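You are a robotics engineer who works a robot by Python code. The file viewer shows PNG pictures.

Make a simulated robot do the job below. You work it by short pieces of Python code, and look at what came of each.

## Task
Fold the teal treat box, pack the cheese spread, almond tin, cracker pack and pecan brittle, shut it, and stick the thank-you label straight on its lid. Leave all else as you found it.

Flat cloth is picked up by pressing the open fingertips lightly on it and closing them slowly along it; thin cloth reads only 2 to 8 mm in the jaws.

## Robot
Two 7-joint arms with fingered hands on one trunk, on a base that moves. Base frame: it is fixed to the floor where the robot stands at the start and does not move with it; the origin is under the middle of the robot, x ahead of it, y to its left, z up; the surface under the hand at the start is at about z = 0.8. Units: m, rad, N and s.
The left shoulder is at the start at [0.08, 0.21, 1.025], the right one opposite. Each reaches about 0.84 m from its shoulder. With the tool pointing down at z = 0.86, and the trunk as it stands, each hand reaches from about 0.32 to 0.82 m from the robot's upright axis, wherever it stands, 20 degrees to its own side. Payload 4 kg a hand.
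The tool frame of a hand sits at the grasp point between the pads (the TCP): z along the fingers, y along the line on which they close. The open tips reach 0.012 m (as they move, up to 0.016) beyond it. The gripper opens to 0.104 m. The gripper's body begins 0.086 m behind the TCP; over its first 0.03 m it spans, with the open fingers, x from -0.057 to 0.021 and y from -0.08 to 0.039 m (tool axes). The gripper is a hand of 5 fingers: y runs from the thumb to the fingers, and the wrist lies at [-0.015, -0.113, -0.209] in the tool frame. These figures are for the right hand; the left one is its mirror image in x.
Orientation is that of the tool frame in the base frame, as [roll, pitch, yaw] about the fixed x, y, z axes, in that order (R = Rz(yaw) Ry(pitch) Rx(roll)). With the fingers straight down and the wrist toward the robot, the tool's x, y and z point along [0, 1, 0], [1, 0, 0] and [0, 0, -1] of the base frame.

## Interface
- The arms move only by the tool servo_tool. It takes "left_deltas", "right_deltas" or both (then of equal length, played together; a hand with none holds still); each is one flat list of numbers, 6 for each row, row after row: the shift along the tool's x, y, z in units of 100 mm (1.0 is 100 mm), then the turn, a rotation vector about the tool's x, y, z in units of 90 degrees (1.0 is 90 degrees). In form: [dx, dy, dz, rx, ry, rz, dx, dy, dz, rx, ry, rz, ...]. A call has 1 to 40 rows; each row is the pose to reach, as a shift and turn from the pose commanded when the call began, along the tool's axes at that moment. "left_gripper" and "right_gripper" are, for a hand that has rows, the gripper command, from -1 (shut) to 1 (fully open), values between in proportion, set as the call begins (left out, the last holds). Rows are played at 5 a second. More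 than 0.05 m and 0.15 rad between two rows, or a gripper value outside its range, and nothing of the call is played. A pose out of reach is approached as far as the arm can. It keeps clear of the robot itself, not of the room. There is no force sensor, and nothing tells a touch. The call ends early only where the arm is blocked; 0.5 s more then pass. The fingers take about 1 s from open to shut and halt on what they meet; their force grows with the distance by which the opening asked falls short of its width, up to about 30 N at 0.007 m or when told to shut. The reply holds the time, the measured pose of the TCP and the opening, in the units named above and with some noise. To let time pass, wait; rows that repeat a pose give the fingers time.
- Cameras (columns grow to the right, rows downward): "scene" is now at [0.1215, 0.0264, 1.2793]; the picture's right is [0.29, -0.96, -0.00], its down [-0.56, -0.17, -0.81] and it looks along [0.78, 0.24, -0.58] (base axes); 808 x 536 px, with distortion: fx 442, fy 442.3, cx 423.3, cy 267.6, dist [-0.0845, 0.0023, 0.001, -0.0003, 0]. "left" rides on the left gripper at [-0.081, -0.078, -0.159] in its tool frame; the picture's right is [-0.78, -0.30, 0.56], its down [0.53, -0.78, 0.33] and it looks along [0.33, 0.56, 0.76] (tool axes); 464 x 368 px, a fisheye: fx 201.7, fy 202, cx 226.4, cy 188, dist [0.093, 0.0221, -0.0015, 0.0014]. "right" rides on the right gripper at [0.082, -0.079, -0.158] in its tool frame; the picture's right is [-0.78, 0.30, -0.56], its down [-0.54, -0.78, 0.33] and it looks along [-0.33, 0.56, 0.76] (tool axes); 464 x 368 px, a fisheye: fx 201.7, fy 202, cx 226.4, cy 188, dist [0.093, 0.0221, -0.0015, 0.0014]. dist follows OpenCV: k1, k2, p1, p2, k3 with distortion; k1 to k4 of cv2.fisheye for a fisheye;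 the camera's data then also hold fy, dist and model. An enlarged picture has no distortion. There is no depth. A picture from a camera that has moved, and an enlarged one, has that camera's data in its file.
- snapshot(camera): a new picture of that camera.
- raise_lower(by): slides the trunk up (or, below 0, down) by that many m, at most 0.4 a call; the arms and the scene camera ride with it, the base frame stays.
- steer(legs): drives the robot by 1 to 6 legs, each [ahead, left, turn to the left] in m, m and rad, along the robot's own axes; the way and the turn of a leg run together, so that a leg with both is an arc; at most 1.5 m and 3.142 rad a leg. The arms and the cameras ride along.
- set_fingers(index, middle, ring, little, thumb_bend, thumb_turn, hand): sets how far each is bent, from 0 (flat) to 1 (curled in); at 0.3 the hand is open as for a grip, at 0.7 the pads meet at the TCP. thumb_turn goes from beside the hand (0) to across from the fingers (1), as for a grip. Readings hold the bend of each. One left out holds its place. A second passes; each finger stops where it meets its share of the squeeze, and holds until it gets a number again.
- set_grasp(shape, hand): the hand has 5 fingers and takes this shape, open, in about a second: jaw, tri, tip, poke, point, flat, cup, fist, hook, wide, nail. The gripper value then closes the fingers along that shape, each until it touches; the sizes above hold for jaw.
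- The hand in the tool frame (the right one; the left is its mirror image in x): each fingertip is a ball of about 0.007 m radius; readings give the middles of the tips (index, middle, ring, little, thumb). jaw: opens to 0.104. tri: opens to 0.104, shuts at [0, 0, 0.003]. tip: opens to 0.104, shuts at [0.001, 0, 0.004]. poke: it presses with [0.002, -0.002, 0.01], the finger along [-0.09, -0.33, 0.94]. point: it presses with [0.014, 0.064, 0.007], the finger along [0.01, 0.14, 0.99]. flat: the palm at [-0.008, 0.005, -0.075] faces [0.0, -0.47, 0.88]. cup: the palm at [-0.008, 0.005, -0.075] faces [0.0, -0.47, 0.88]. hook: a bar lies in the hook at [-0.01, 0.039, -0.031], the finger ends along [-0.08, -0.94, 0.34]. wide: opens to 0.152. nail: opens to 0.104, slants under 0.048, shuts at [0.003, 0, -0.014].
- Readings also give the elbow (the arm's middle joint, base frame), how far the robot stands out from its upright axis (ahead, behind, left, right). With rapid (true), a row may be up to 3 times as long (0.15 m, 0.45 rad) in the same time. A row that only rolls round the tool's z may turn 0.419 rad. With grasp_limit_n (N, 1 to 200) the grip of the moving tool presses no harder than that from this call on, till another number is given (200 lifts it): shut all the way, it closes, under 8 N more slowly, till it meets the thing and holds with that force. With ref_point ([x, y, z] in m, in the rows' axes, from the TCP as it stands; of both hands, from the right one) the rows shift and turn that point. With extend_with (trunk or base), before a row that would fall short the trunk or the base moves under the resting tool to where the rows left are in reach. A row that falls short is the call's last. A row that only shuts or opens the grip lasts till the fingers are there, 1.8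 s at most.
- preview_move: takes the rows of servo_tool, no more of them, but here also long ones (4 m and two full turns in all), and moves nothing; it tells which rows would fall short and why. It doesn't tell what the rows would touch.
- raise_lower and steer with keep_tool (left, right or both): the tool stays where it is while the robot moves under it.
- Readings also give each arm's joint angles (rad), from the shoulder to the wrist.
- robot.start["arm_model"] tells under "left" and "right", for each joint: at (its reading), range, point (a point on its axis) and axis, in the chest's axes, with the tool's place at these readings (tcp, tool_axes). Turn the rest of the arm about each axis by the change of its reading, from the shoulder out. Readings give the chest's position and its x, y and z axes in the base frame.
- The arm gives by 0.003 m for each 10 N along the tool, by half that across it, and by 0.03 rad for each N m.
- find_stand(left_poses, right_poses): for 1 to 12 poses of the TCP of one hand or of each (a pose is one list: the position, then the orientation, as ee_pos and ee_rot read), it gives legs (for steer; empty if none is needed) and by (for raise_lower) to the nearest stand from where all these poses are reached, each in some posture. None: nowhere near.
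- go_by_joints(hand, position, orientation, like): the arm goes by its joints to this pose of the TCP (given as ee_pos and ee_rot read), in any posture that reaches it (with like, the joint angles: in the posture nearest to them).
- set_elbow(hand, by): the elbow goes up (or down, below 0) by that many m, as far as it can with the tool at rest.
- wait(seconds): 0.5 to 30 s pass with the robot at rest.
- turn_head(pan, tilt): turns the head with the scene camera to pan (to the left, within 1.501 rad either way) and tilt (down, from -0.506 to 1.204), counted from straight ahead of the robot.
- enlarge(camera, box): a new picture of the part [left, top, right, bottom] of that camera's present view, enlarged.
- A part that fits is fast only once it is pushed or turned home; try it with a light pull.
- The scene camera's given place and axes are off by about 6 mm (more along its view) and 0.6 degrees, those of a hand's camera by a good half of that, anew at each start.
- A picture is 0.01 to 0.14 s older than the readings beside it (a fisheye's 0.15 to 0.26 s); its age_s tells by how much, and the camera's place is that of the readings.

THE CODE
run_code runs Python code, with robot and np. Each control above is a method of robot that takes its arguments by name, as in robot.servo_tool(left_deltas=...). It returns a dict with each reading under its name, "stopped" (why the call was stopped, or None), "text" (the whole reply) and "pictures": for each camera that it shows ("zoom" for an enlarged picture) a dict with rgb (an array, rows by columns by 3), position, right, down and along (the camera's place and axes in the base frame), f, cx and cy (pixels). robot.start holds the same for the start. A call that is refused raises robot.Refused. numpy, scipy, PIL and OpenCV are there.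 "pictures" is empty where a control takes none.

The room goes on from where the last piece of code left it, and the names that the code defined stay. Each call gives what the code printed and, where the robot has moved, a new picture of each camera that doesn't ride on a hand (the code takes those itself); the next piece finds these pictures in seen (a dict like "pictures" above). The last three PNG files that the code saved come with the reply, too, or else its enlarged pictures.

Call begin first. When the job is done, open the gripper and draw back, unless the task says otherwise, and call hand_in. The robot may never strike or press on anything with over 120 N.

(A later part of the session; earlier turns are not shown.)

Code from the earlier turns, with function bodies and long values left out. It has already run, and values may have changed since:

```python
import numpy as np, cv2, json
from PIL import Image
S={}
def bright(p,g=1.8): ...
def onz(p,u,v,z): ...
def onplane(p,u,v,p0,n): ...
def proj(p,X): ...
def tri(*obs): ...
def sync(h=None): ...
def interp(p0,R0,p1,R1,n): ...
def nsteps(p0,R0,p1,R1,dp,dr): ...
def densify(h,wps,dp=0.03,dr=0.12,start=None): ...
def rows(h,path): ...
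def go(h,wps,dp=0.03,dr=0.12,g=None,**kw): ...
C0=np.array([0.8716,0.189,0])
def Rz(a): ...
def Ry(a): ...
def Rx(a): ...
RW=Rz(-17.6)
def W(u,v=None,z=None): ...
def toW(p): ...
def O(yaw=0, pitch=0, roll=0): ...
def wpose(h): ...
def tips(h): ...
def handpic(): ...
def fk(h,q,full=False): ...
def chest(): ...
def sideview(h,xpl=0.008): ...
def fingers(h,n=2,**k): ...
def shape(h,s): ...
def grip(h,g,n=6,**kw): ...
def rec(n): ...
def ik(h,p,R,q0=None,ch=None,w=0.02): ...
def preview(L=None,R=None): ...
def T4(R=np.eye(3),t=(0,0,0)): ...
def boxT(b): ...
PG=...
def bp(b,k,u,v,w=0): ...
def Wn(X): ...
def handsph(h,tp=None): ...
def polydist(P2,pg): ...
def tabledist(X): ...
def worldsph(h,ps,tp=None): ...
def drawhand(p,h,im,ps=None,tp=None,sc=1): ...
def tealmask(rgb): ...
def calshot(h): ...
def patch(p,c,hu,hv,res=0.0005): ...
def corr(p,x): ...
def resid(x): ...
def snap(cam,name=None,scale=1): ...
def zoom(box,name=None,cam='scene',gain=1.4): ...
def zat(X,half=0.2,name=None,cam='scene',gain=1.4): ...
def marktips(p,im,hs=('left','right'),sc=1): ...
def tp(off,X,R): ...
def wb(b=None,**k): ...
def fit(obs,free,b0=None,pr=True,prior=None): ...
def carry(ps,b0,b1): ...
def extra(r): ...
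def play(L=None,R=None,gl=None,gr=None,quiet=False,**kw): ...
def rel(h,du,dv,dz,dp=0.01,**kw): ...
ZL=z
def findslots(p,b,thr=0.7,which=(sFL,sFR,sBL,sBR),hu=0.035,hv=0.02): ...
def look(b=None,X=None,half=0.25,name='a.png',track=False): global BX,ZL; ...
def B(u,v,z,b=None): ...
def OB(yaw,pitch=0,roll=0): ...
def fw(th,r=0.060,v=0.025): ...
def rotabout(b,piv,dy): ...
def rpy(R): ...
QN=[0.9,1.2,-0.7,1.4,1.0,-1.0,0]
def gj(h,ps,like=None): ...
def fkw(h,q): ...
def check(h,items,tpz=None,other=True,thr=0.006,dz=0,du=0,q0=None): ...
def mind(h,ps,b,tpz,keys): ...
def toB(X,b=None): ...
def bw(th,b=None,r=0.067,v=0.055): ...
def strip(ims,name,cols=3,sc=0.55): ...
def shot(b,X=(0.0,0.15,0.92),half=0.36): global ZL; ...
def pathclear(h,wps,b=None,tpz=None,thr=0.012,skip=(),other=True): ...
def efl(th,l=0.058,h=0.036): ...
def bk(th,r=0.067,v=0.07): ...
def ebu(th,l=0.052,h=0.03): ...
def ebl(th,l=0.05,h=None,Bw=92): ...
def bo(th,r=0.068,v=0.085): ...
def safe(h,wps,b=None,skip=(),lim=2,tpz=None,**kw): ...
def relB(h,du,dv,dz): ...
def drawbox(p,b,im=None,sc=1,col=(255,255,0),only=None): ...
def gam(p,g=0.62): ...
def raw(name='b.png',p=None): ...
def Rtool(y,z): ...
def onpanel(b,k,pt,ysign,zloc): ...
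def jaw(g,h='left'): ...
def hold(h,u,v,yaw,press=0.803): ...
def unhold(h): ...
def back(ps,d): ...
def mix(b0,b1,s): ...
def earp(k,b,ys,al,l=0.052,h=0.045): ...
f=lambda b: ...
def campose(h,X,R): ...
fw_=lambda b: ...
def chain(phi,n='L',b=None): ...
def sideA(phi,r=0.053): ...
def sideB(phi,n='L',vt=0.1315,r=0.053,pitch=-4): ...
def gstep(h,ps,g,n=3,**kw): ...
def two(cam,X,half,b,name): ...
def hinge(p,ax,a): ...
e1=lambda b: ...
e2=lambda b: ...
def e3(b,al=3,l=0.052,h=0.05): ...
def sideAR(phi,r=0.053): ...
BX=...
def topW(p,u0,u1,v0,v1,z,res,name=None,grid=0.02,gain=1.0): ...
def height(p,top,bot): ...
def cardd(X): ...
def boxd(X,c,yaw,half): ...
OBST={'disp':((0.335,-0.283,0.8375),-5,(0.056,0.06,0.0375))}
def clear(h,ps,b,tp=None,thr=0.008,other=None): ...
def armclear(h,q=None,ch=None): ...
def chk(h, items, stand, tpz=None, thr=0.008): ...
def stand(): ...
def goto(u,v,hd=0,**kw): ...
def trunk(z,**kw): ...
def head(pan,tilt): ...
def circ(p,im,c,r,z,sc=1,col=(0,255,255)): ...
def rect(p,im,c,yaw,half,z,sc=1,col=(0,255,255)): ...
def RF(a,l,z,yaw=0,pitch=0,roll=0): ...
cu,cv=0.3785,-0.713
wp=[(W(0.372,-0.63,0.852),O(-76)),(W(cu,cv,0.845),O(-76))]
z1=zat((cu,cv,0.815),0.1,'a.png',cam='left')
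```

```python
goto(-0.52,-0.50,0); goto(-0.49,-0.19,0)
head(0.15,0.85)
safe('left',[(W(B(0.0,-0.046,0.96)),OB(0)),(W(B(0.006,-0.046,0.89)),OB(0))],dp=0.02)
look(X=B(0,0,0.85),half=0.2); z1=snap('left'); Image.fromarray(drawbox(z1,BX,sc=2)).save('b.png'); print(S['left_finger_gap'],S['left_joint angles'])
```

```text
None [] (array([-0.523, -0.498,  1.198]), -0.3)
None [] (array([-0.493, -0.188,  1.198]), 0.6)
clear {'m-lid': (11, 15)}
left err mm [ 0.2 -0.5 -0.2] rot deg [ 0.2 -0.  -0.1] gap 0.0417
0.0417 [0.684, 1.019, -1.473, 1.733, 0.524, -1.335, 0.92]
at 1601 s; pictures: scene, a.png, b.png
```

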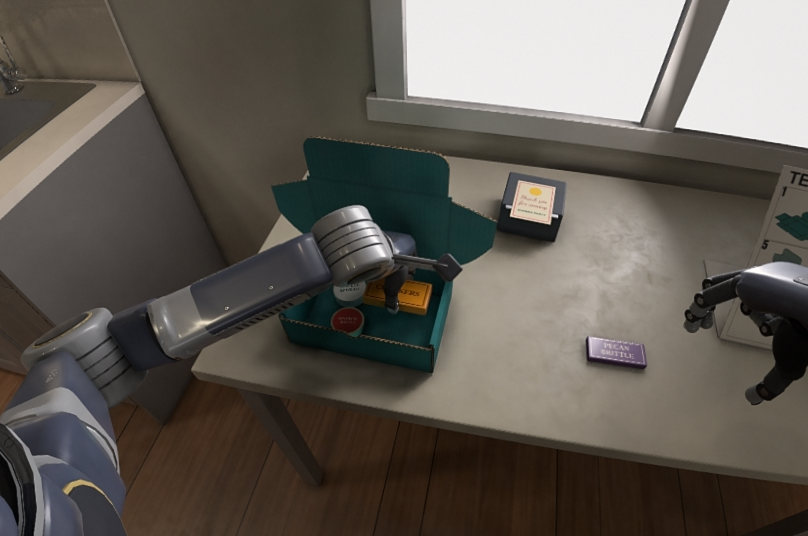

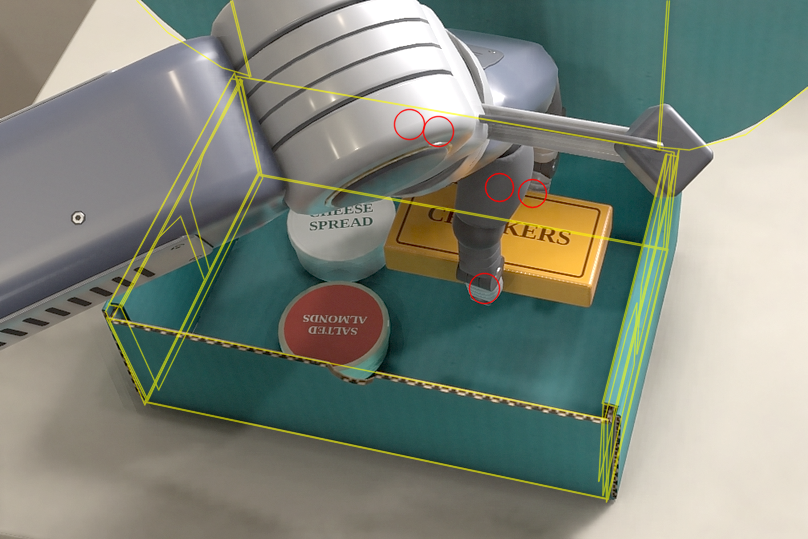

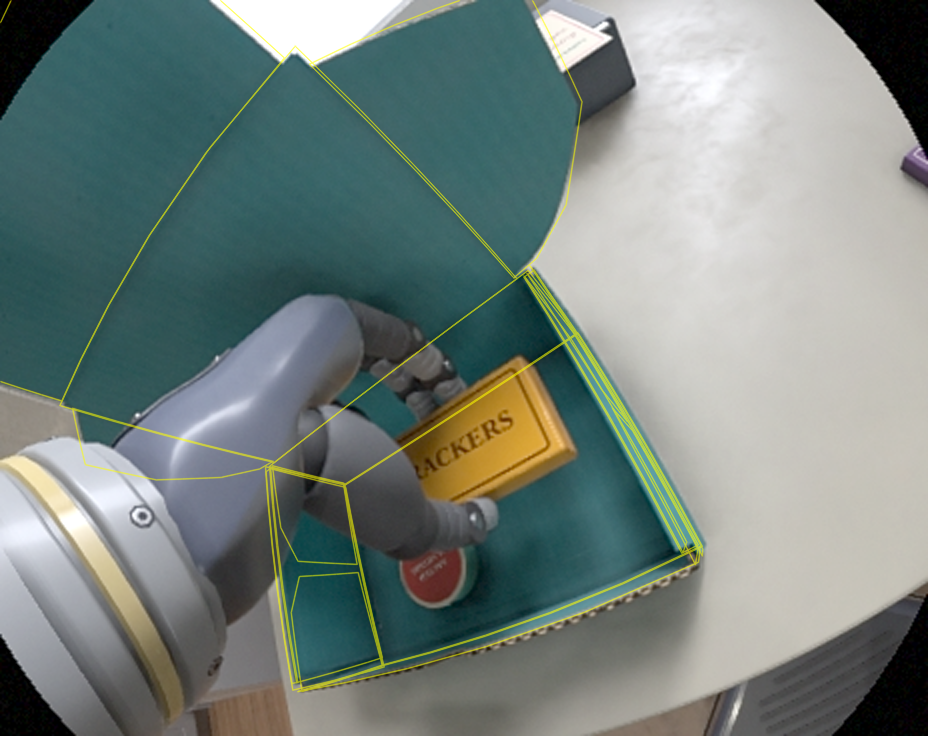

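```python
safe('left',[(W(B(0.008,-0.045,0.85)),OB(0)),(W(B(0.008,-0.045,0.8185)),OB(0))],dp=0.007)
grip('left',0.2,n=5); print(S['left_finger_gap'])
rel('left',-0.003,0,0.07,dp=0.012)
fingers('left',1,thumb_bend=0.3)
fingers('left',2,index=1,middle=1)
fingers('left',2,thumb_bend=0.5)
print(S['left_fingertips'],S['left_bend'])
look(X=B(0,0,0.85),half=0.2); z1=snap('left'); Image.fromarray(drawbox(z1,BX,sc=2)).save('b.png')
```

```text
clear {'m-lid': (9, 2), 'm-B': (8, 4), 'm-base': (5, 5), 't-base': (3, 5), 'i-base': (5, 5), 'm-table': (8, 5), 't-table': (6, 5), 'i-table': (8, 5)}
left err mm [ 1.3 -0.3 -0.3] rot deg [ 0.3 -0.1 -0.1] gap 0.0417
0.0661
left err mm [-0.8 -1.  -0.9] rot deg [ 0.2 -0.  -0.1] gap 0.0661
[[-0.0049, -0.0173, -0.0228], [0.0086, -0.0194, -0.0368], [0.0243, -0.0073, -0.0557], [0.0375, -0.0078, -0.0618], [-0.0018, -0.0387, 0.0045]] [0.84, 0.9, 0.95, 0.96, 0.4, 1.0]
at 1612 s; pictures: scene, a.png, b.png
```

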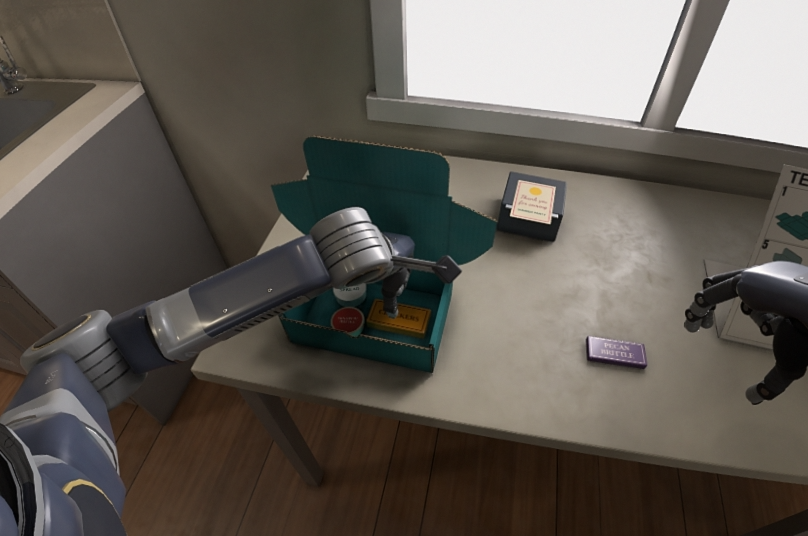

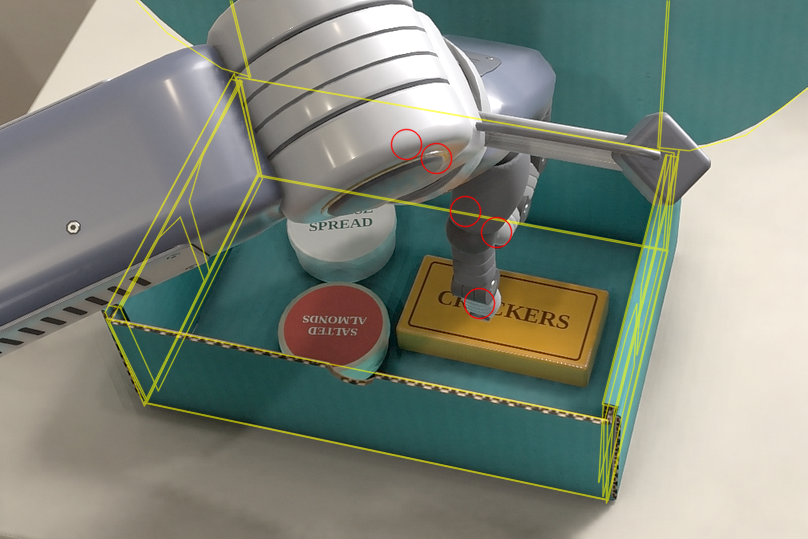

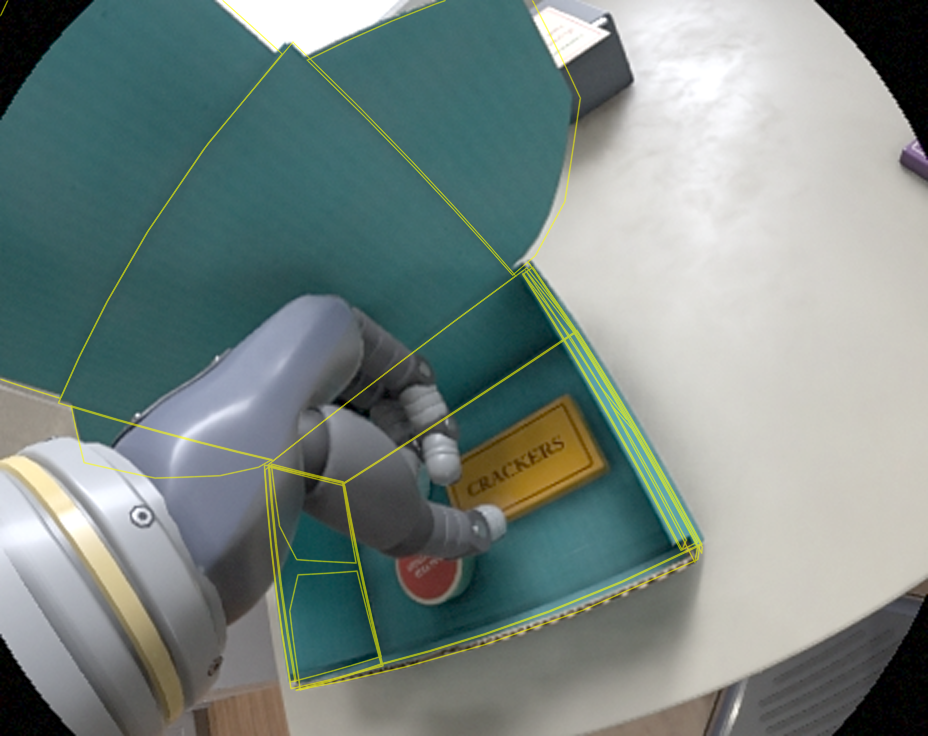

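```python
cs=np.array([toB(toW(onz(ZL,x,y,0.820)))[0] for x,y in((427,255),(609,290),(588,368),(397,327))]); print(cs.round(4),cs.mean(0))
th=np.array(S['left_fingertips'][4]); v0=cs.mean(0)[1]; un=cs[2:,0].mean()
wp=[tp(th,B(un-0.018,v0,0.86),OB(0,-5)),tp(th,B(un-0.018,v0,0.8145),OB(0,-5)),tp(th,B(-0.01,v0,0.8145),OB(0,-11)),tp(th,B(0.013,v0,0.8145),OB(0,-19))]
safe('left',wp[:2],dp=0.012)
safe('left',wp[2:],dp=0.006,dr=0.05)
safe('left',[tp(th,B(0.0,v0,0.83),OB(0,-14)),tp(th,B(-0.03,v0,0.90),OB(0,0)),(W(B(-0.05,0.0,0.98)),OB(0))],dp=0.015,quiet=True)
safe('left',[(W(-0.14,0.26,1.04),O(-15))],quiet=True)
look(X=B(0,0,0.85),half=0.2)
```

```text
[[ 0.0316  0.0028  0.82  ]
 [ 0.0312 -0.0954  0.82  ]
 [-0.0175 -0.0954  0.82  ]
 [-0.0156  0.0043  0.82  ]] [ 0.0074 -0.0459  0.82  ]
clear {'t-base': (4, 5), 't-table': (6, 5)}
left err mm [-0.2 -0.6  0.5] rot deg [-0.3  0.2 -0.1] gap 0.0277
clear {'t-base': (4, 0), 't-table': (7, 0), 'i-B': (12, 3)}
left err mm [-1.6 -1.1  0.5] rot deg [ 0.1  0.3 -0. ] gap 0.0374
at 1624 s; pictures: scene, a.png
```

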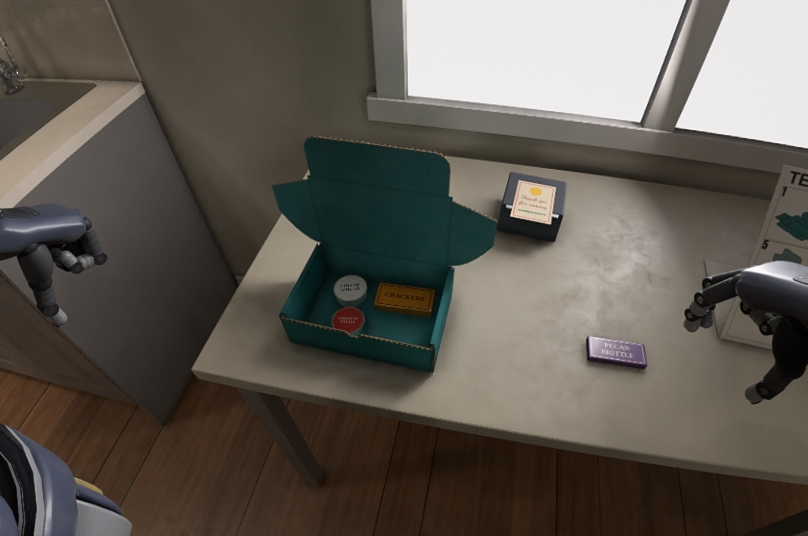

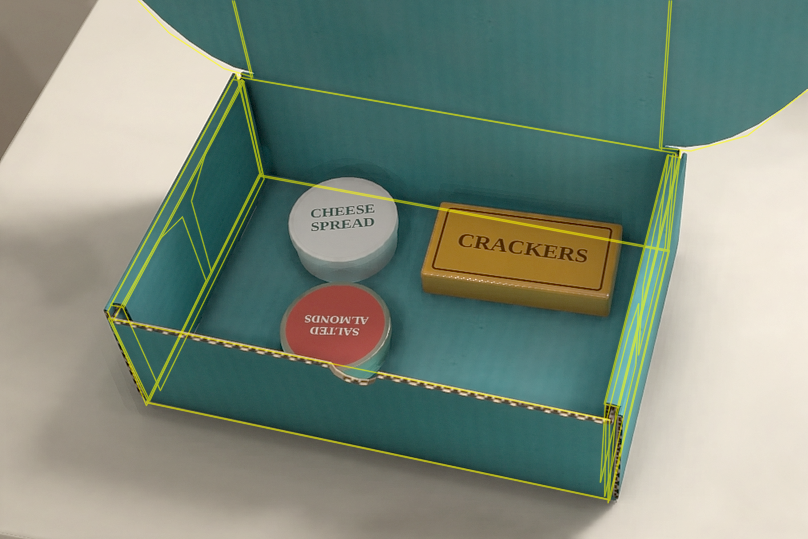

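```python
cs=np.array([toB(toW(onz(ZL,x,y,0.820)))[0] for x,y in((442,202),(621,224),(611,297),(421,272))]); print(cs.round(4),cs.mean(0)); crk=cs.copy()
OBST['crack']=(tuple(B(*cs.mean(0)[:2],0.8115)),BX['yaw']+90+3,(0.0485,0.0245,0.0085))
shape('left','jaw')
grip('right',0.4,n=3)
safe('right',[(W(0.0,-0.43,0.95),O(5)),(W(0.02,-0.434,0.865),O(0))])
head(-0.3,0.85)
z1=zat((0.028,-0.434,0.81),0.09,cam='right'); z2=zat((0.028,-0.434,0.81),0.12)
i1=rect(z1,np.ascontiguousarray(bright(z1,1.2)),(0.028,-0.434),90,(0.0465,0.02),0.8135); i2=rect(z2,np.ascontiguousarray(bright(z2,1.2)),(0.028,-0.434),90,(0.0465,0.02),0.8135)
Image.fromarray(cv2.resize(i1,None,fx=1.6,fy=1.6)).save('a.png'); Image.fromarray(i2).save('b.png')
```

```text
[[ 0.0678  0.0062  0.82  ]
 [ 0.075  -0.0918  0.82  ]
 [ 0.0269 -0.0966  0.82  ]
 [ 0.02    0.0034  0.82  ]] [ 0.0474 -0.0447  0.82  ]
right err mm [1.2 0.1 0.9] rot deg [ 0.3 -0.1  0.2] gap 0.0736
at 1631 s; pictures: scene, a.png, b.png
```

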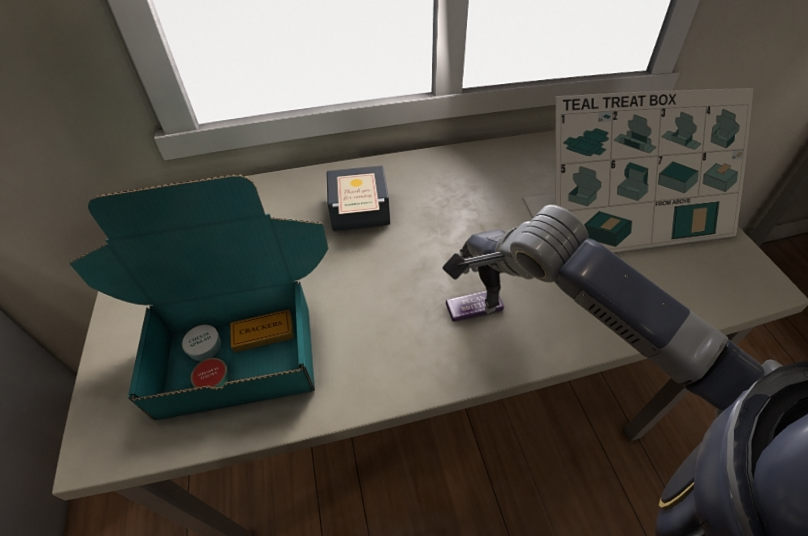

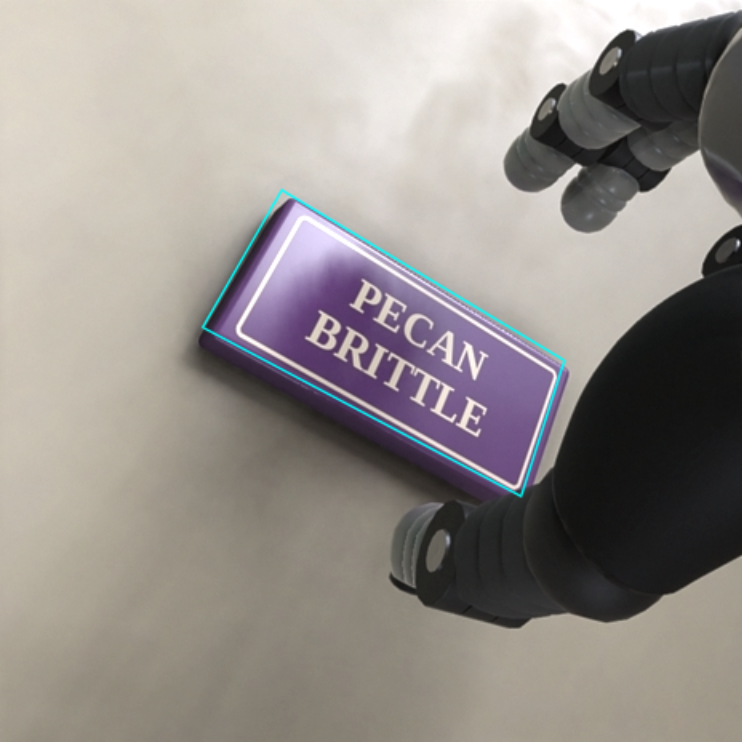

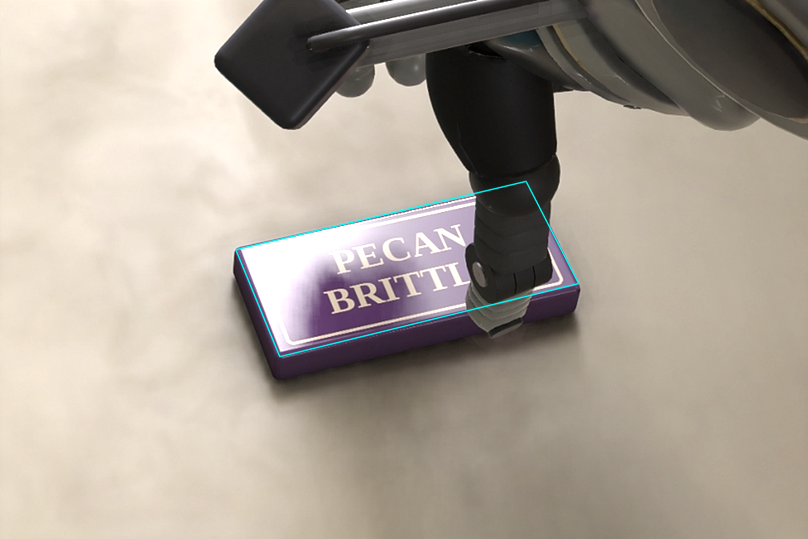

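```python
del OBST['brit']
cu,cv=0.027,-0.435
safe('right',[(W(cu,cv,0.84),O(0)),(W(cu-0.0005,cv,0.8125),O(0))],dp=0.008,lim=-1)
grip('right',-1,n=9,grasp_limit_n=8)
print(S['right_finger_gap'],S['right_fingertips'],wpose('right')[0]); zpick=wpose('right')[0][2]
rel('right',0,0,0.025,dp=0.005)
print(S['right_finger_gap'],S['right_fingertips']); z2=zat((cu,cv,0.835),0.1,'b.png'); z1=zat((cu,cv,0.835),0.1,'a.png',cam='right')
T0=np.array(S['right_fingertips']); T1=T0.copy(); T1[:2,1]+=0.005; T1[4,1]-=0.005
for u in (-0.022,-0.018,-0.014):
    print(u,clear('right',(W(B(u,-0.045,0.816)),OB(0)),BX,T0,0.008),clear('right',(W(B(u,-0.045,0.816)),OB(0)),BX,T1,0.008))
```

```text
clear {'m-table': (2, 3), 't-table': (1, 3), 'i-table': (2, 3)}
right err mm [1.8 0.8 1.4] rot deg [ 0.3 -0.1 -0. ] gap 0.0736
0.0345 [[0.0089, 0.0223, 0.0043], [-0.0092, 0.0213, 0.0047], [-0.0256, -0.0057, -0.0647], [-0.0376, -0.0064, -0.0701], [-0.0002, -0.0308, 0.0025]] [ 0.0282 -0.434   0.8138]
right err mm [0.9 1.1 2.7] rot deg [ 0.3 -0.2 -0. ] gap 0.0345
0.0345 [[0.0089, 0.0223, 0.0043], [-0.0092, 0.0213, 0.0047], [-0.0252, -0.0038, -0.0659], [-0.0361, -0.0055, -0.0709], [-0.0002, -0.0308, 0.0025]]
-0.022 {'m-base': 1, 't-base': 3, 'i-base': 2, 't-F': -3, 'm-table': 4, 't-table': 5, 'i-table': 5, 'm-crack': 6, 'i-crack': 8} {'m-base': 1, 't-base': 3, 'i-base': 2, 't-F': -6, 'm-table': 4, 't-table': 5, 'i-table': 5, 'm-crack': 2, 'i-crack': 4}
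-0.018 {'m-base': 1, 't-base': 3, 'i-base': 2, 't-F': 1, 'm-table': 4, 't-table': 5, 'i-table': 5, 'm-crack': 2, 'i-crack': 4} {'m-base': 1, 't-base': 3, 'i-base': 2, 't-F': -2, 'm-table': 4, 't-table': 5, 'i-table': 5, 'm-crack': -1, 'i-crack': 1}
-0.014 {'m-base': 1, 't-base': 3, 'i-base': 2, 't-F': 5, 'm-table': 4, 't-table': 5, 'i-table': 5, 'm-crack': -1, 'i-crack': 1} {'m-base': 1, 't-base': 3, 'i-base': 2, 't-F': 2, 'm-table': 4, 't-table': 5, 'i-table': 5, 'm-crack': -2, 'i-crack': -2}
at 1638 s; pictures: scene, b.png, a.png
```

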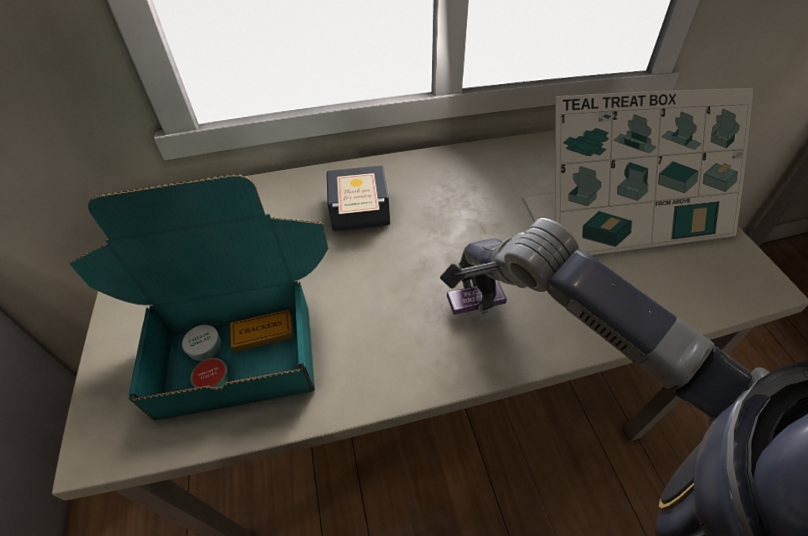

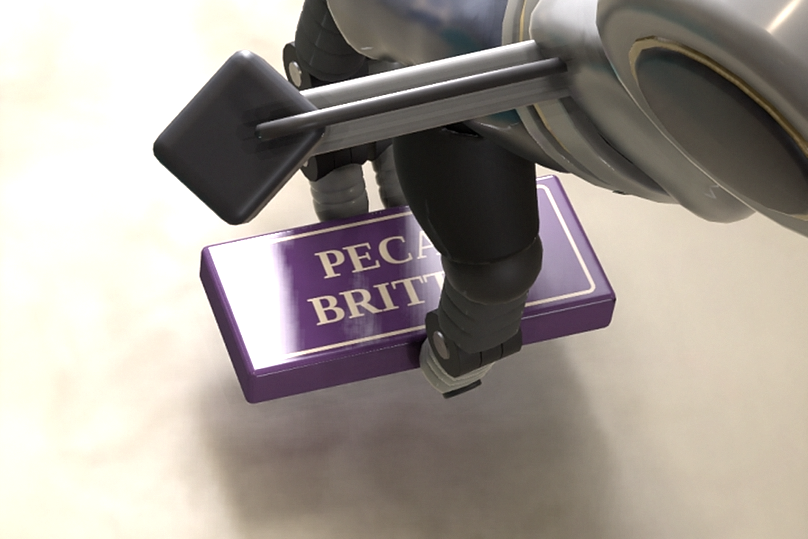

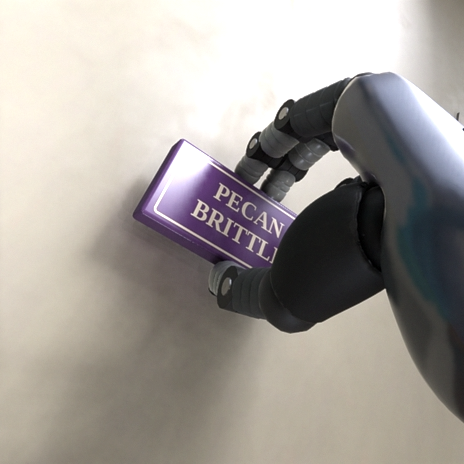

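```python
Rb=OB(1,4)
print(clear('right',(W(B(-0.019,-0.046,0.817)),Rb),BX,T1,0.008))
safe('right',[(W(0.02,-0.43,0.95),O(0)),(W(B(-0.02,-0.10,0.95)),Rb),(W(B(-0.017,-0.046,0.93)),Rb),(W(B(-0.017,-0.046,0.85)),Rb)],dp=0.02,lim=0)
head(0.15,0.9)
look(X=B(0,0,0.85),half=0.2); z1=snap('right'); Image.fromarray(drawbox(z1,BX,sc=2)).save('b.png'); print(S['right_finger_gap'])
```

```text
{'m-base': 0, 't-base': 6, 'i-base': 1, 't-F': 1, 'm-table': 3, 'i-table': 4, 'm-crack': -2, 'i-crack': 0}
clear {'t-F': (10, 38)}
right err mm [ 1.4 -0.5  1.6] rot deg [ 0.1  0.  -0.3] gap 0.0343
0.0343
at 1646 s; pictures: scene, a.png, b.png
```

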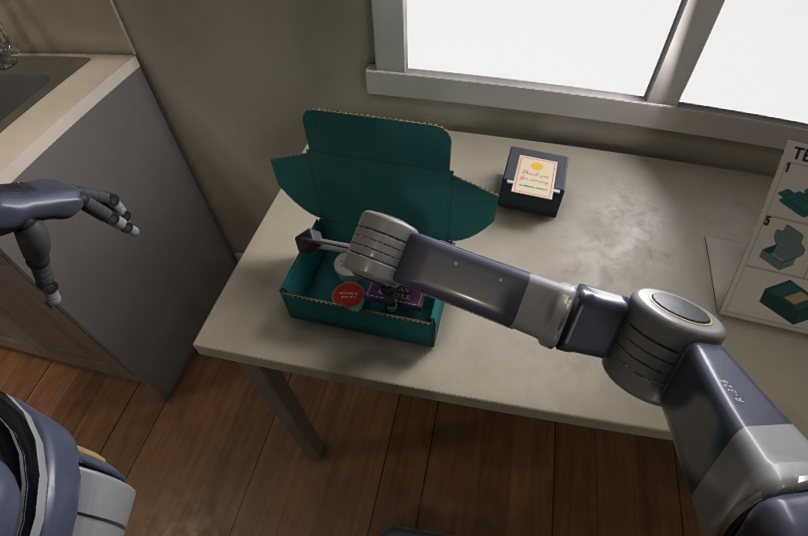

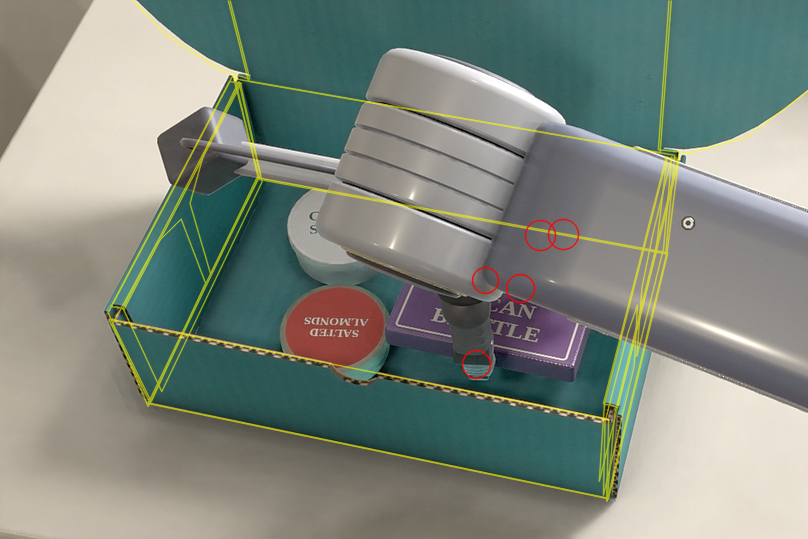

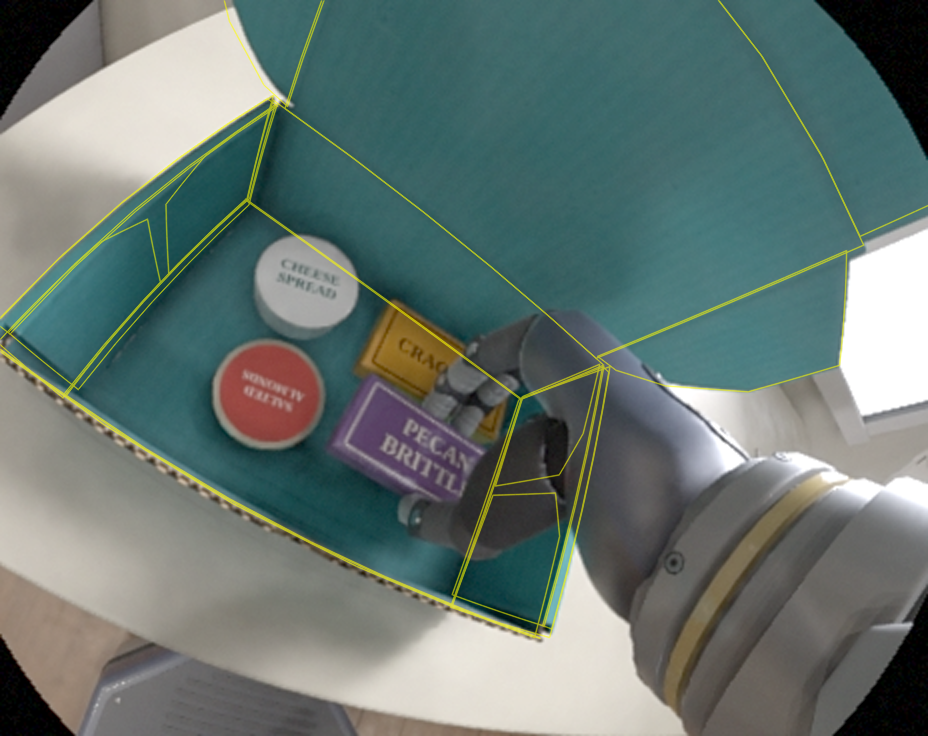

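```python
safe('right',[(W(B(-0.021,-0.046,0.835)),Rb),(W(B(-0.021,-0.046,0.8165)),Rb)],dp=0.005,lim=-2)
z1=snap('right'); Image.fromarray(drawbox(z1,BX,sc=2)).save('b.png')
grip('right',-0.12,n=5); print(S['right_finger_gap'],S['right_fingertips'])
go('right',[relB('right',0,0,0.022),relB('right',0.008,0,0.06),relB('right',0.005,0,0.13)],dp=0.012)
safe('right',[(W(-0.08,-0.32,1.02),O(15))],quiet=True)
look(X=B(0,0,0.85),half=0.2)
```

```text
clear {'t-F': (1, 1), 'm-base': (0, 3), 'i-base': (1, 3), 'm-crack': (3, 3), 'i-crack': (5, 3), 't-base': (5, 3), 'm-table': (3, 3), 't-table': (8, 3), 'i-table': (4, 3)}
right err mm [1.8 1.8 2. ] rot deg [ 0.1 -0.2 -0.1] gap 0.0344
0.0439 [[0.0086, 0.0266, 0.0042], [-0.0095, 0.0267, 0.004], [-0.0252, -0.0038, -0.0659], [-0.0361, -0.0055, -0.0709], [0.0009, -0.0343, 0.0032]]
right err mm [ 3.3 -1.8  2.4] rot deg [ 0.2 -0.1 -0.2] gap 0.0453
at 1656 s; pictures: scene, b.png, a.png
```

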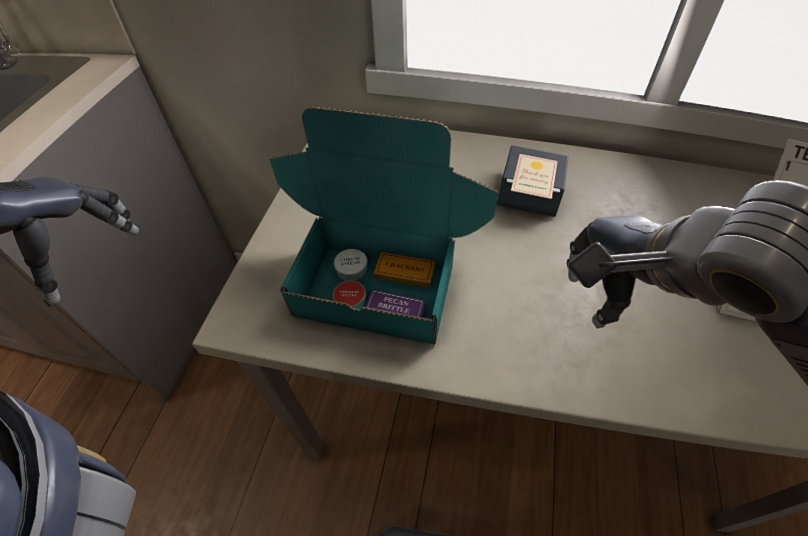

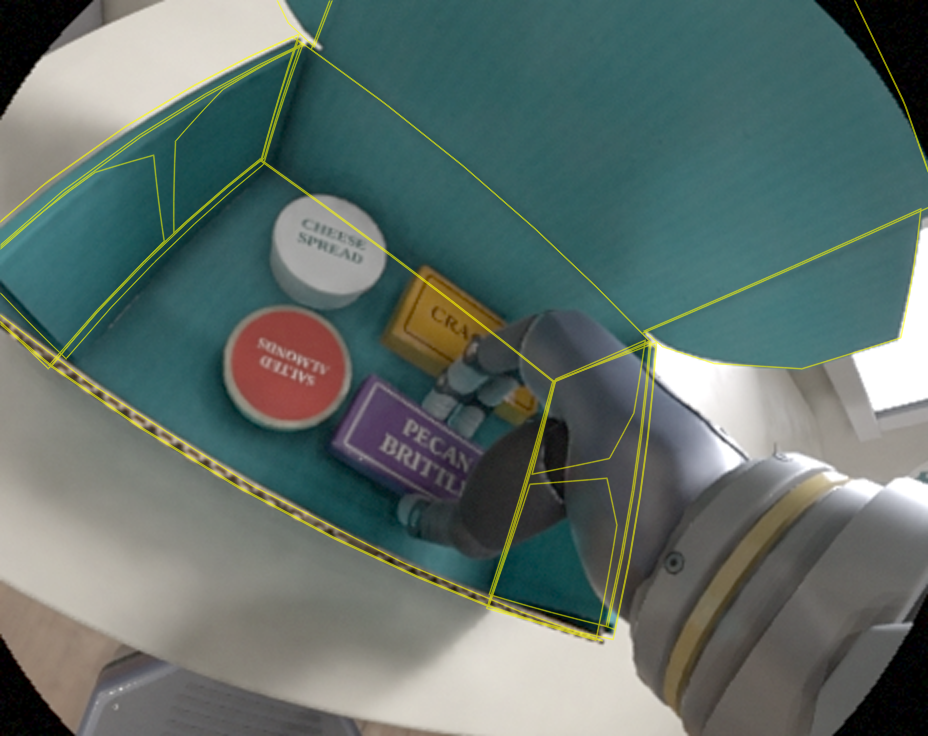

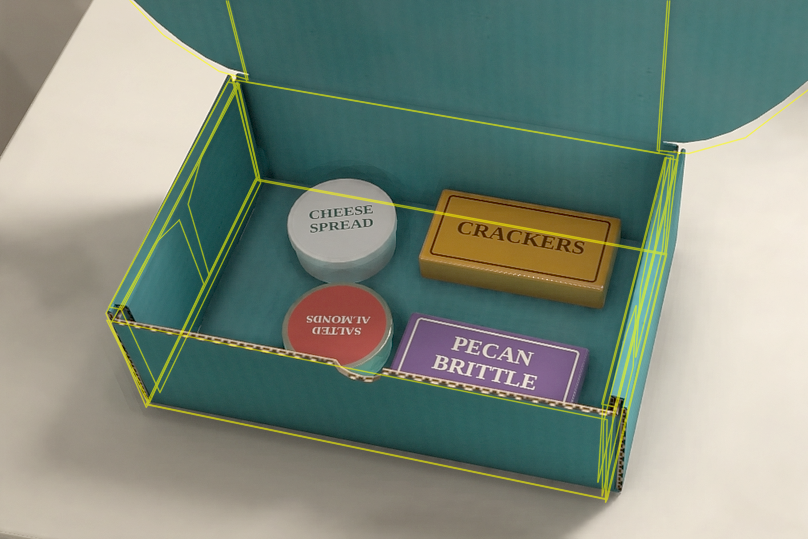

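```python
for k in ('cheese','almond','crack'): OBST.pop(k,None)
shape('right','jaw')
safe('left',[(W(-0.16,0.10,1.04),O(-20))],quiet=True)
safe('right',[(W(-0.14,-0.44,1.04),O(20))],quiet=True)
goto(-0.52,-0.01,-3); trunk(1.22); head(0.0,0.72)
look(X=B(0.03,0,0.93),half=0.28); raw('b.png')
```

```text
None [] (array([-0.519, -0.   ,  1.199]), -3.4)
None [] (array([-0.519, -0.001,  1.219]), -3.4)
at 1672 s; pictures: scene, a.png, b.png
```

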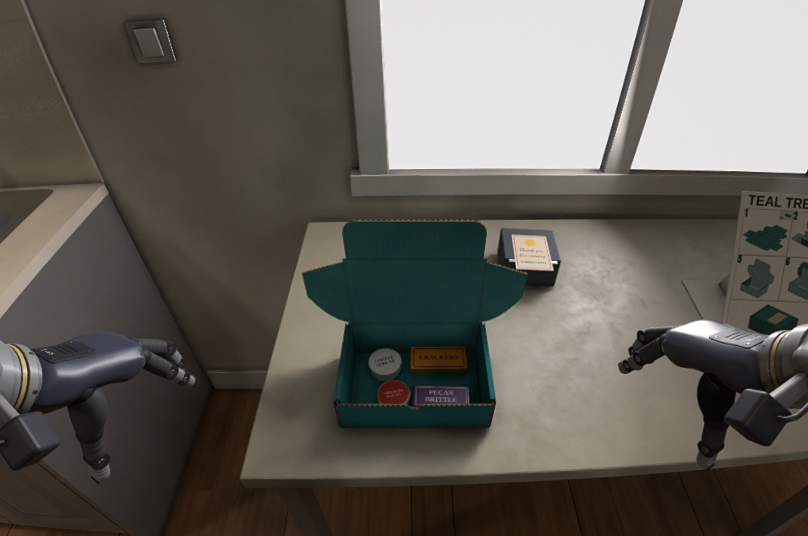

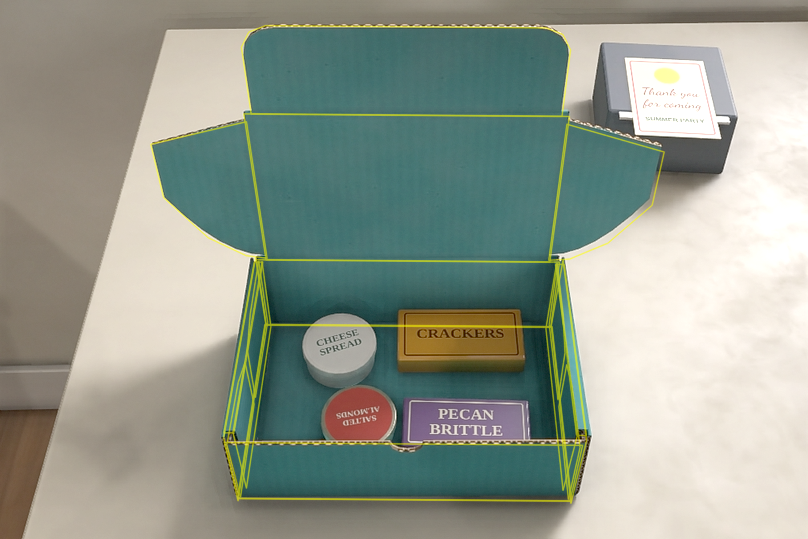

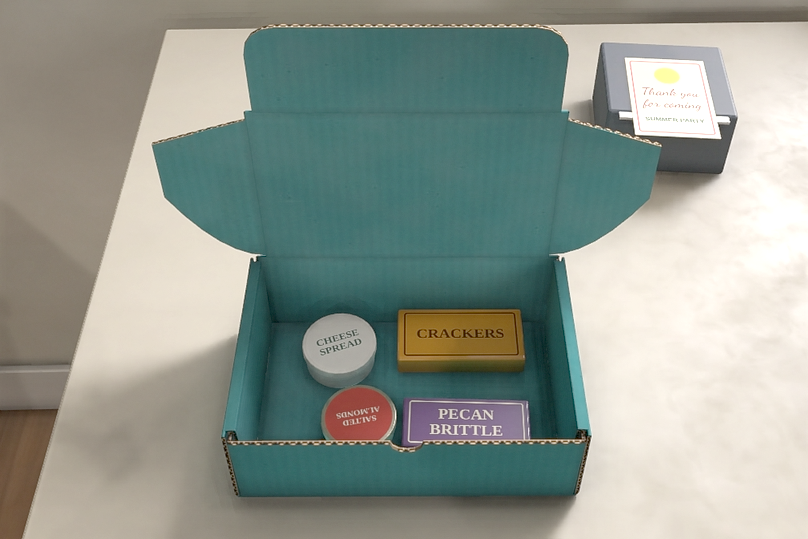

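```python
obs=[(ZL,'F',(-0.155,0.1175,0),(228,442)),(ZL,'F',(-0.155,-0.1175,0),(586,441)),(ZL,'F',(-0.0775,0.1175,-0.0015),(240,496)),(ZL,'F',(-0.0775,-0.1175,-0.0015),(574,495)),
(ZL,'wL',(0.273,0.179),(153,144)),(ZL,'wL',(0.22,0.179),(164,196)),(ZL,'wR',(0.273,-0.179),(661,147)),(ZL,'wR',(0.22,-0.179),(652,197)),(ZL,'lid',(0.304,0.11),(245,112)),(ZL,'lid',(0.304,-0.11),(569,113)),
(ZL,'lid',[(0.155,0.11),(0.155,-0.11)],(400,256)),(ZL,'flap',[(0.377,0.088,0),(0.377,-0.088,0)],(400,26))]
BX=fit(obs,['u','v','yaw','lid','F']); 
def armbox(h,q,ch,b):
    c,Rc=ch; _,_,pts,_=fk(h,q,True); P=((pts@Rc.T+c)-C0)@RW
    X=np.vstack([np.linspace(P[1],P[3],8),np.linspace(P[3],P[5],10)]); T=boxT(b); m=1
    for k in ('F','sL','sR','lid','flap','wL','wR'):
        qq=(X-T[k][:3,3])@T[k][:3,:3]; m=min(m,np.hypot(polydist(qq[:,:2],PG[k]),qq[:,2]).min())
    return round(m-0.05,3)
def scan(h,items,tpz=None,ch=None,q0=None,thr=0.005,skip=()):
    ch=ch or chest(); q=QN if q0 is None else q0
    for lab,ps,b in items:
        q,e,pts=ik(h,ps[0],ps[1],q,ch); c={k:v for k,v in clear(h,ps,b,tpz,thr,None).items() if not any(s in k for s in skip)}
        print(' ',lab,'ik %.3f'%e,q.round(1),'elb',toW(pts[3]).round(2),'tab',armclear(h,q,ch)['table'],'box',armbox(h,q,ch,b),c)
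TRS=np.array([[0.009,0.008,0.004],[-0.009,0.008,0.004],[-0.025,-0.005,-0.063],[-0.037,-0.006,-0.069],[0,-0.009,0.003]])
for ys in (-1,1):
  for a in (0,25,50):
    print('ysign',ys,'approach',a)
    scan('right',[(f,onpanel(wb(flap=f),'flap',(0.355,-0.08),ys,(-np.sin(np.radians(a)),np.cos(np.radians(a)))),wb(flap=f)) for f in (0,35,70,105)],TRS,skip=('-flap',))
```

```text
{'u': 0.035, 'v': -0.0276, 'yaw': -2.7755, 'lid': 3.4866, 'F': 85.8732} res [ 0.  0. -0. -0.  3.  0. -1. -0. -2. -0.  0. -0.  2. -0. -1.  2. -1.  1.  0. -0.  1.  1.]
ysign -1 approach 0
  0 ik 0.000 [ 0.5  0.7 -0.5  1.2  1.7 -0.9  0.3] elb [-0.31 -0.31  0.98] tab 0.164 box 0.121 {}
  35 ik 0.000 [ 0.3  0.6 -0.3  1.   2.1 -1.1 -0.7] elb [-0.31 -0.28  0.96] tab 0.124 box 0.108 {}
  70 ik 0.000 [ 0.2  0.8 -0.1  0.5  2.2 -1.6 -1.4] elb [-0.26 -0.26  0.99] tab 0.079 box 0.082 {}
  105 ik 0.054 [ 0.2  1.  -0.8  0.1  2.8 -2.  -2.2] elb [-0.21 -0.28  1.06] tab 0.077 box 0.061 {'palm-wR': -5}
ysign -1 approach 25
  0 ik 0.000 [ 0.5  0.9 -0.7  1.3  1.3 -1.   0.5] elb [-0.28 -0.35  1.01] tab 0.202 box 0.166 {}
  35 ik 0.000 [ 0.6  0.5 -0.6  1.4  1.7 -0.8 -0.4] elb [-0.35 -0.31  0.95] tab 0.168 box 0.153 {}
  70 ik 0.000 [ 0.3  0.4 -0.3  1.2  2.2 -1.1 -1.5] elb [-0.36 -0.26  0.94] tab 0.101 box 0.124 {}
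  105 ik 0.000 [ 0.1  0.7 -0.   0.4  2.3 -1.8 -2.3] elb [-0.27 -0.25  0.98] tab 0.031 box 0.096 {}
ysign -1 approach 50
  0 ik 0.000 [ 0.5  1.1 -0.8  1.4  1.  -1.2  0.7] elb [-0.24 -0.36  1.06] tab 0.229 box 0.166 {}
  35 ik 0.000 [ 0.7  0.6 -0.9  1.7  0.8 -0.7  0.3] elb [-0.35 -0.33  0.96] tab 0.203 box 0.166 {}
  70 ik 0.000 [ 0.6  0.2 -0.6  1.5  2.2 -0.6 -1.7] elb [-0.42 -0.25  0.92] tab 0.127 box 0.114 {}
  105 ik 0.000 [ 0.1  0.4 -0.2  0.9  2.7 -1.4 -2.6] elb [-0.35 -0.24  0.94] tab 0.009 box 0.055 {}
ysign 1 approach 0
  0 ik 0.149 [ 0.3  1.2 -0.6  0.5  2.1 -2.  -3. ] elb [-0.2  -0.32  1.1 ] tab 0.248 box 0.126 {}
  35 ik 0.218 [ 0.3  1.  -0.4  1.1  1.7 -2.  -3. ] elb [-0.22 -0.31  1.05] tab 0.214 box 0.167 {}
  70 ik 0.321 [ 0.4  1.1 -0.5  1.6  1.5 -2.  -3. ] elb [-0.23 -0.33  1.06] tab 0.218 box 0.228 {}
  105 ik 0.000 [ 0.6  1.7 -2.2  1.2  0.   0.8 -2.1] elb [-0.24 -0.42  1.28] tab 0.265 box 0.141 {}
ysign 1 approach 25
  0 ik 0.111 [ 0.3  1.4 -1.   0.4  2.2 -2.  -3. ] elb [-0.18 -0.32  1.17] tab 0.317 box 0.143 {}
  35 ik 0.115 [ 0.3  1.2 -0.5  1.1  1.5 -2.  -3. ] elb [-0.21 -0.32  1.08] tab 0.237 box 0.168 {}
  70 ik 0.445 [ 1.3  1.5 -1.7  1.7  1.7 -0.9 -3. ] elb [-0.4  -0.51  1.19] tab 0.311 box 0.274 {}
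  105 ik 0.000 [ 0.8  1.7 -2.1  1.6  0.3  0.2 -2.2] elb [-0.27 -0.45  1.26] tab 0.241 box 0.167 {}
ysign 1 approach 50
  0 ik 0.104 [-0.   1.6 -2.1  0.1  2.8 -2.  -3. ] elb [-0.16 -0.24  1.25] tab 0.397 box 0.134 {}
  35 ik 0.004 [ 0.3  1.4 -0.9  1.   1.6 -1.8 -3. ] elb [-0.19 -0.35  1.15] tab 0.303 box 0.165 {}
  70 ik 0.000 [ 0.7  1.2 -1.3  1.6  1.3 -1.2 -3. ] elb [-0.27 -0.43  1.11] tab 0.288 box 0.167 {}
  105 ik 0.000 [ 0.9  1.3 -1.9  1.8  0.1 -0.4 -2.2] elb [-0.31 -0.47  1.14] tab 0.222 box 0.167 {}
at 1672 s; pictures: none, as the robot has not moved
```

```python
def flp(b,a=25,pt=(0.356,-0.078)): return onpanel(b,'flap',pt,-1,(-np.sin(np.radians(a)),np.cos(np.radians(a))))
for a in (15,25,35):
    print('approach',a)
    scan('right',[((l,f),flp(wb(flap=f,lid=l),a),wb(flap=f,lid=l)) for l,f in ((3,0),(-12,10),(-12,40),(-12,70),(-12,100))],TRS,skip=('-flap',),thr=0.012)
hl=(W(B(-0.02,0.116,0.866)),OB(-90))
scan('left',[('hold',hl,BX)],jaw(-0.6,'left'),thr=0.012)
scan('left',[('hold',(W(B(-0.03,0.116,0.866)),OB(-90,0,10)),BX)],jaw(-0.6,'left'),thr=0.012)
```

```text
approach 15
  (3, 0) ik 0.000 [ 0.5  0.8 -0.6  1.3  1.5 -1.   0.4] elb [-0.29 -0.34  1.  ] tab 0.191 box 0.147 {}
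  (-12, 10) ik 0.000 [ 0.4  0.9 -0.6  1.   1.5 -1.   0.4] elb [-0.25 -0.33  1.03] tab 0.199 box 0.143 {}
  (-12, 40) ik 0.000 [ 0.4  0.7 -0.4  1.1  1.8 -0.9 -0.3] elb [-0.29 -0.3   0.98] tab 0.161 box 0.131 {}
  (-12, 70) ik 0.000 [ 0.2  0.6 -0.2  0.9  2.1 -1.1 -1.2] elb [-0.3  -0.27  0.97] tab 0.121 box 0.113 {}
  (-12, 100) ik 0.000 [ 0.1  0.9  0.   0.4  2.2 -1.7 -1.9] elb [-0.24 -0.25  1.01] tab 0.064 box 0.084 {}
approach 25
  (3, 0) ik 0.000 [ 0.5  0.9 -0.7  1.3  1.3 -1.   0.5] elb [-0.28 -0.35  1.01] tab 0.203 box 0.166 {}
  (-12, 10) ik 0.000 [ 0.4  1.  -0.6  1.1  1.4 -1.   0.5] elb [-0.24 -0.34  1.05] tab 0.214 box 0.163 {}
  (-12, 40) ik 0.000 [ 0.5  0.7 -0.6  1.3  1.6 -0.8 -0.1] elb [-0.3  -0.32  0.98] tab 0.176 box 0.151 {}
  (-12, 70) ik 0.000 [ 0.3  0.5 -0.3  1.1  2.  -0.9 -1.1] elb [-0.33 -0.27  0.95] tab 0.128 box 0.134 {}
  (-12, 100) ik 0.000 [ 0.1  0.7 -0.   0.7  2.3 -1.4 -1.9] elb [-0.29 -0.25  0.97] tab 0.067 box 0.1 {}
approach 35
  (3, 0) ik 0.000 [ 0.5  1.  -0.7  1.4  1.2 -1.1  0.6] elb [-0.26 -0.36  1.03] tab 0.213 box 0.166 {}
  (-12, 10) ik 0.000 [ 0.4  1.1 -0.7  1.1  1.3 -1.1  0.6] elb [-0.23 -0.35  1.07] tab 0.228 box 0.166 {}
  (-12, 40) ik 0.000 [ 0.5  0.8 -0.7  1.4  1.3 -0.7  0.1] elb [-0.3  -0.34  0.99] tab 0.191 box 0.166 {}
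  (-12, 70) ik 0.000 [ 0.4  0.5 -0.4  1.3  1.9 -0.7 -1.1] elb [-0.35 -0.28  0.94] tab 0.14 box 0.142 {}
  (-12, 100) ik 0.000 [ 0.1  0.5 -0.1  0.9  2.4 -1.2 -2. ] elb [-0.33 -0.24  0.95] tab 0.069 box 0.091 {}
  hold ik 0.000 [ 0.6  0.9 -1.1  1.1  1.4 -1.4 -1.2] elb [-0.23  0.33  1.04] tab 0.199 box 0.075 {'r-eBL': 11, 'm-eFL': 10, 't-eFL': 7, 'i-eFL': 10, 't-sL': 6, 'i-sL': 12, 'l-aL': 8, 'm-bL': 4, 'l-bL': 6, 'i-bL': 3, 'r-bL': 5}
  hold ik 0.000 [ 0.7  0.9 -1.2  1.3  1.3 -1.3 -1.2] elb [-0.26  0.35  1.02] tab 0.194 box 0.11 {'m-eFL': 10, 't-eFL': 7, 'i-eFL': 10, 't-sL': 6, 'i-sL': 12, 'l-aL': 7, 'r-aL': 12, 'm-bL': 4, 'l-bL': 6, 'i-bL': 3, 'r-bL': 5}
at 1672 s; pictures: none, as the robot has not moved
```

```python
grip('left',-0.35,n=4)
hl=(W(B(-0.025,0.116,0.868)),OB(-90,0,8))
safe('left',[(W(B(-0.08,0.17,0.98)),OB(-70)),back(hl,0.06),hl],dp=0.015)
grip('left',-1,n=7,grasp_limit_n=12); print(S['left_finger_gap'],S['left_fingertips'])
shape('right','tri'); grip('right',-0.2,n=4)
A=32
p0=flp(BX,A)
safe('right',[(W(B(-0.06,-0.30,1.08)),O(50)),back(p0,0.10)],quiet=True)
safe('right',[back(p0,0.04)],dp=0.012)
print(S['right_joint angles'])
look(X=B(0.03,0,0.95),half=0.28); z1=snap('right'); Image.fromarray(marktips(z1,drawbox(z1,BX,sc=2),sc=2)).save('b.png')
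```

```text
clear {'r-aL': (12, 21), 'm-bL': (11, 21), 'i-bL': (10, 21), 'r-bL': (11, 21)}
left err mm [-0.5  0.  -0.4] rot deg [ 0.2 -0.1  0. ] gap 0.034
0.0033 [[-0.0056, 0.0049, 0.0042], [0.011, 0.0061, 0.0041], [0.0284, 0.0048, 0.0011], [0.0431, 0.0035, -0.0124], [0.0001, -0.0152, 0.003]]
right err mm [0.5 2.3 1.2] rot deg [ 0.1 -0.2 -0. ] gap 0.0419
[0.688, 1.042, -0.885, 1.358, 1.426, -1.0, 0.599]
at 1696 s; pictures: scene, a.png, b.png
```

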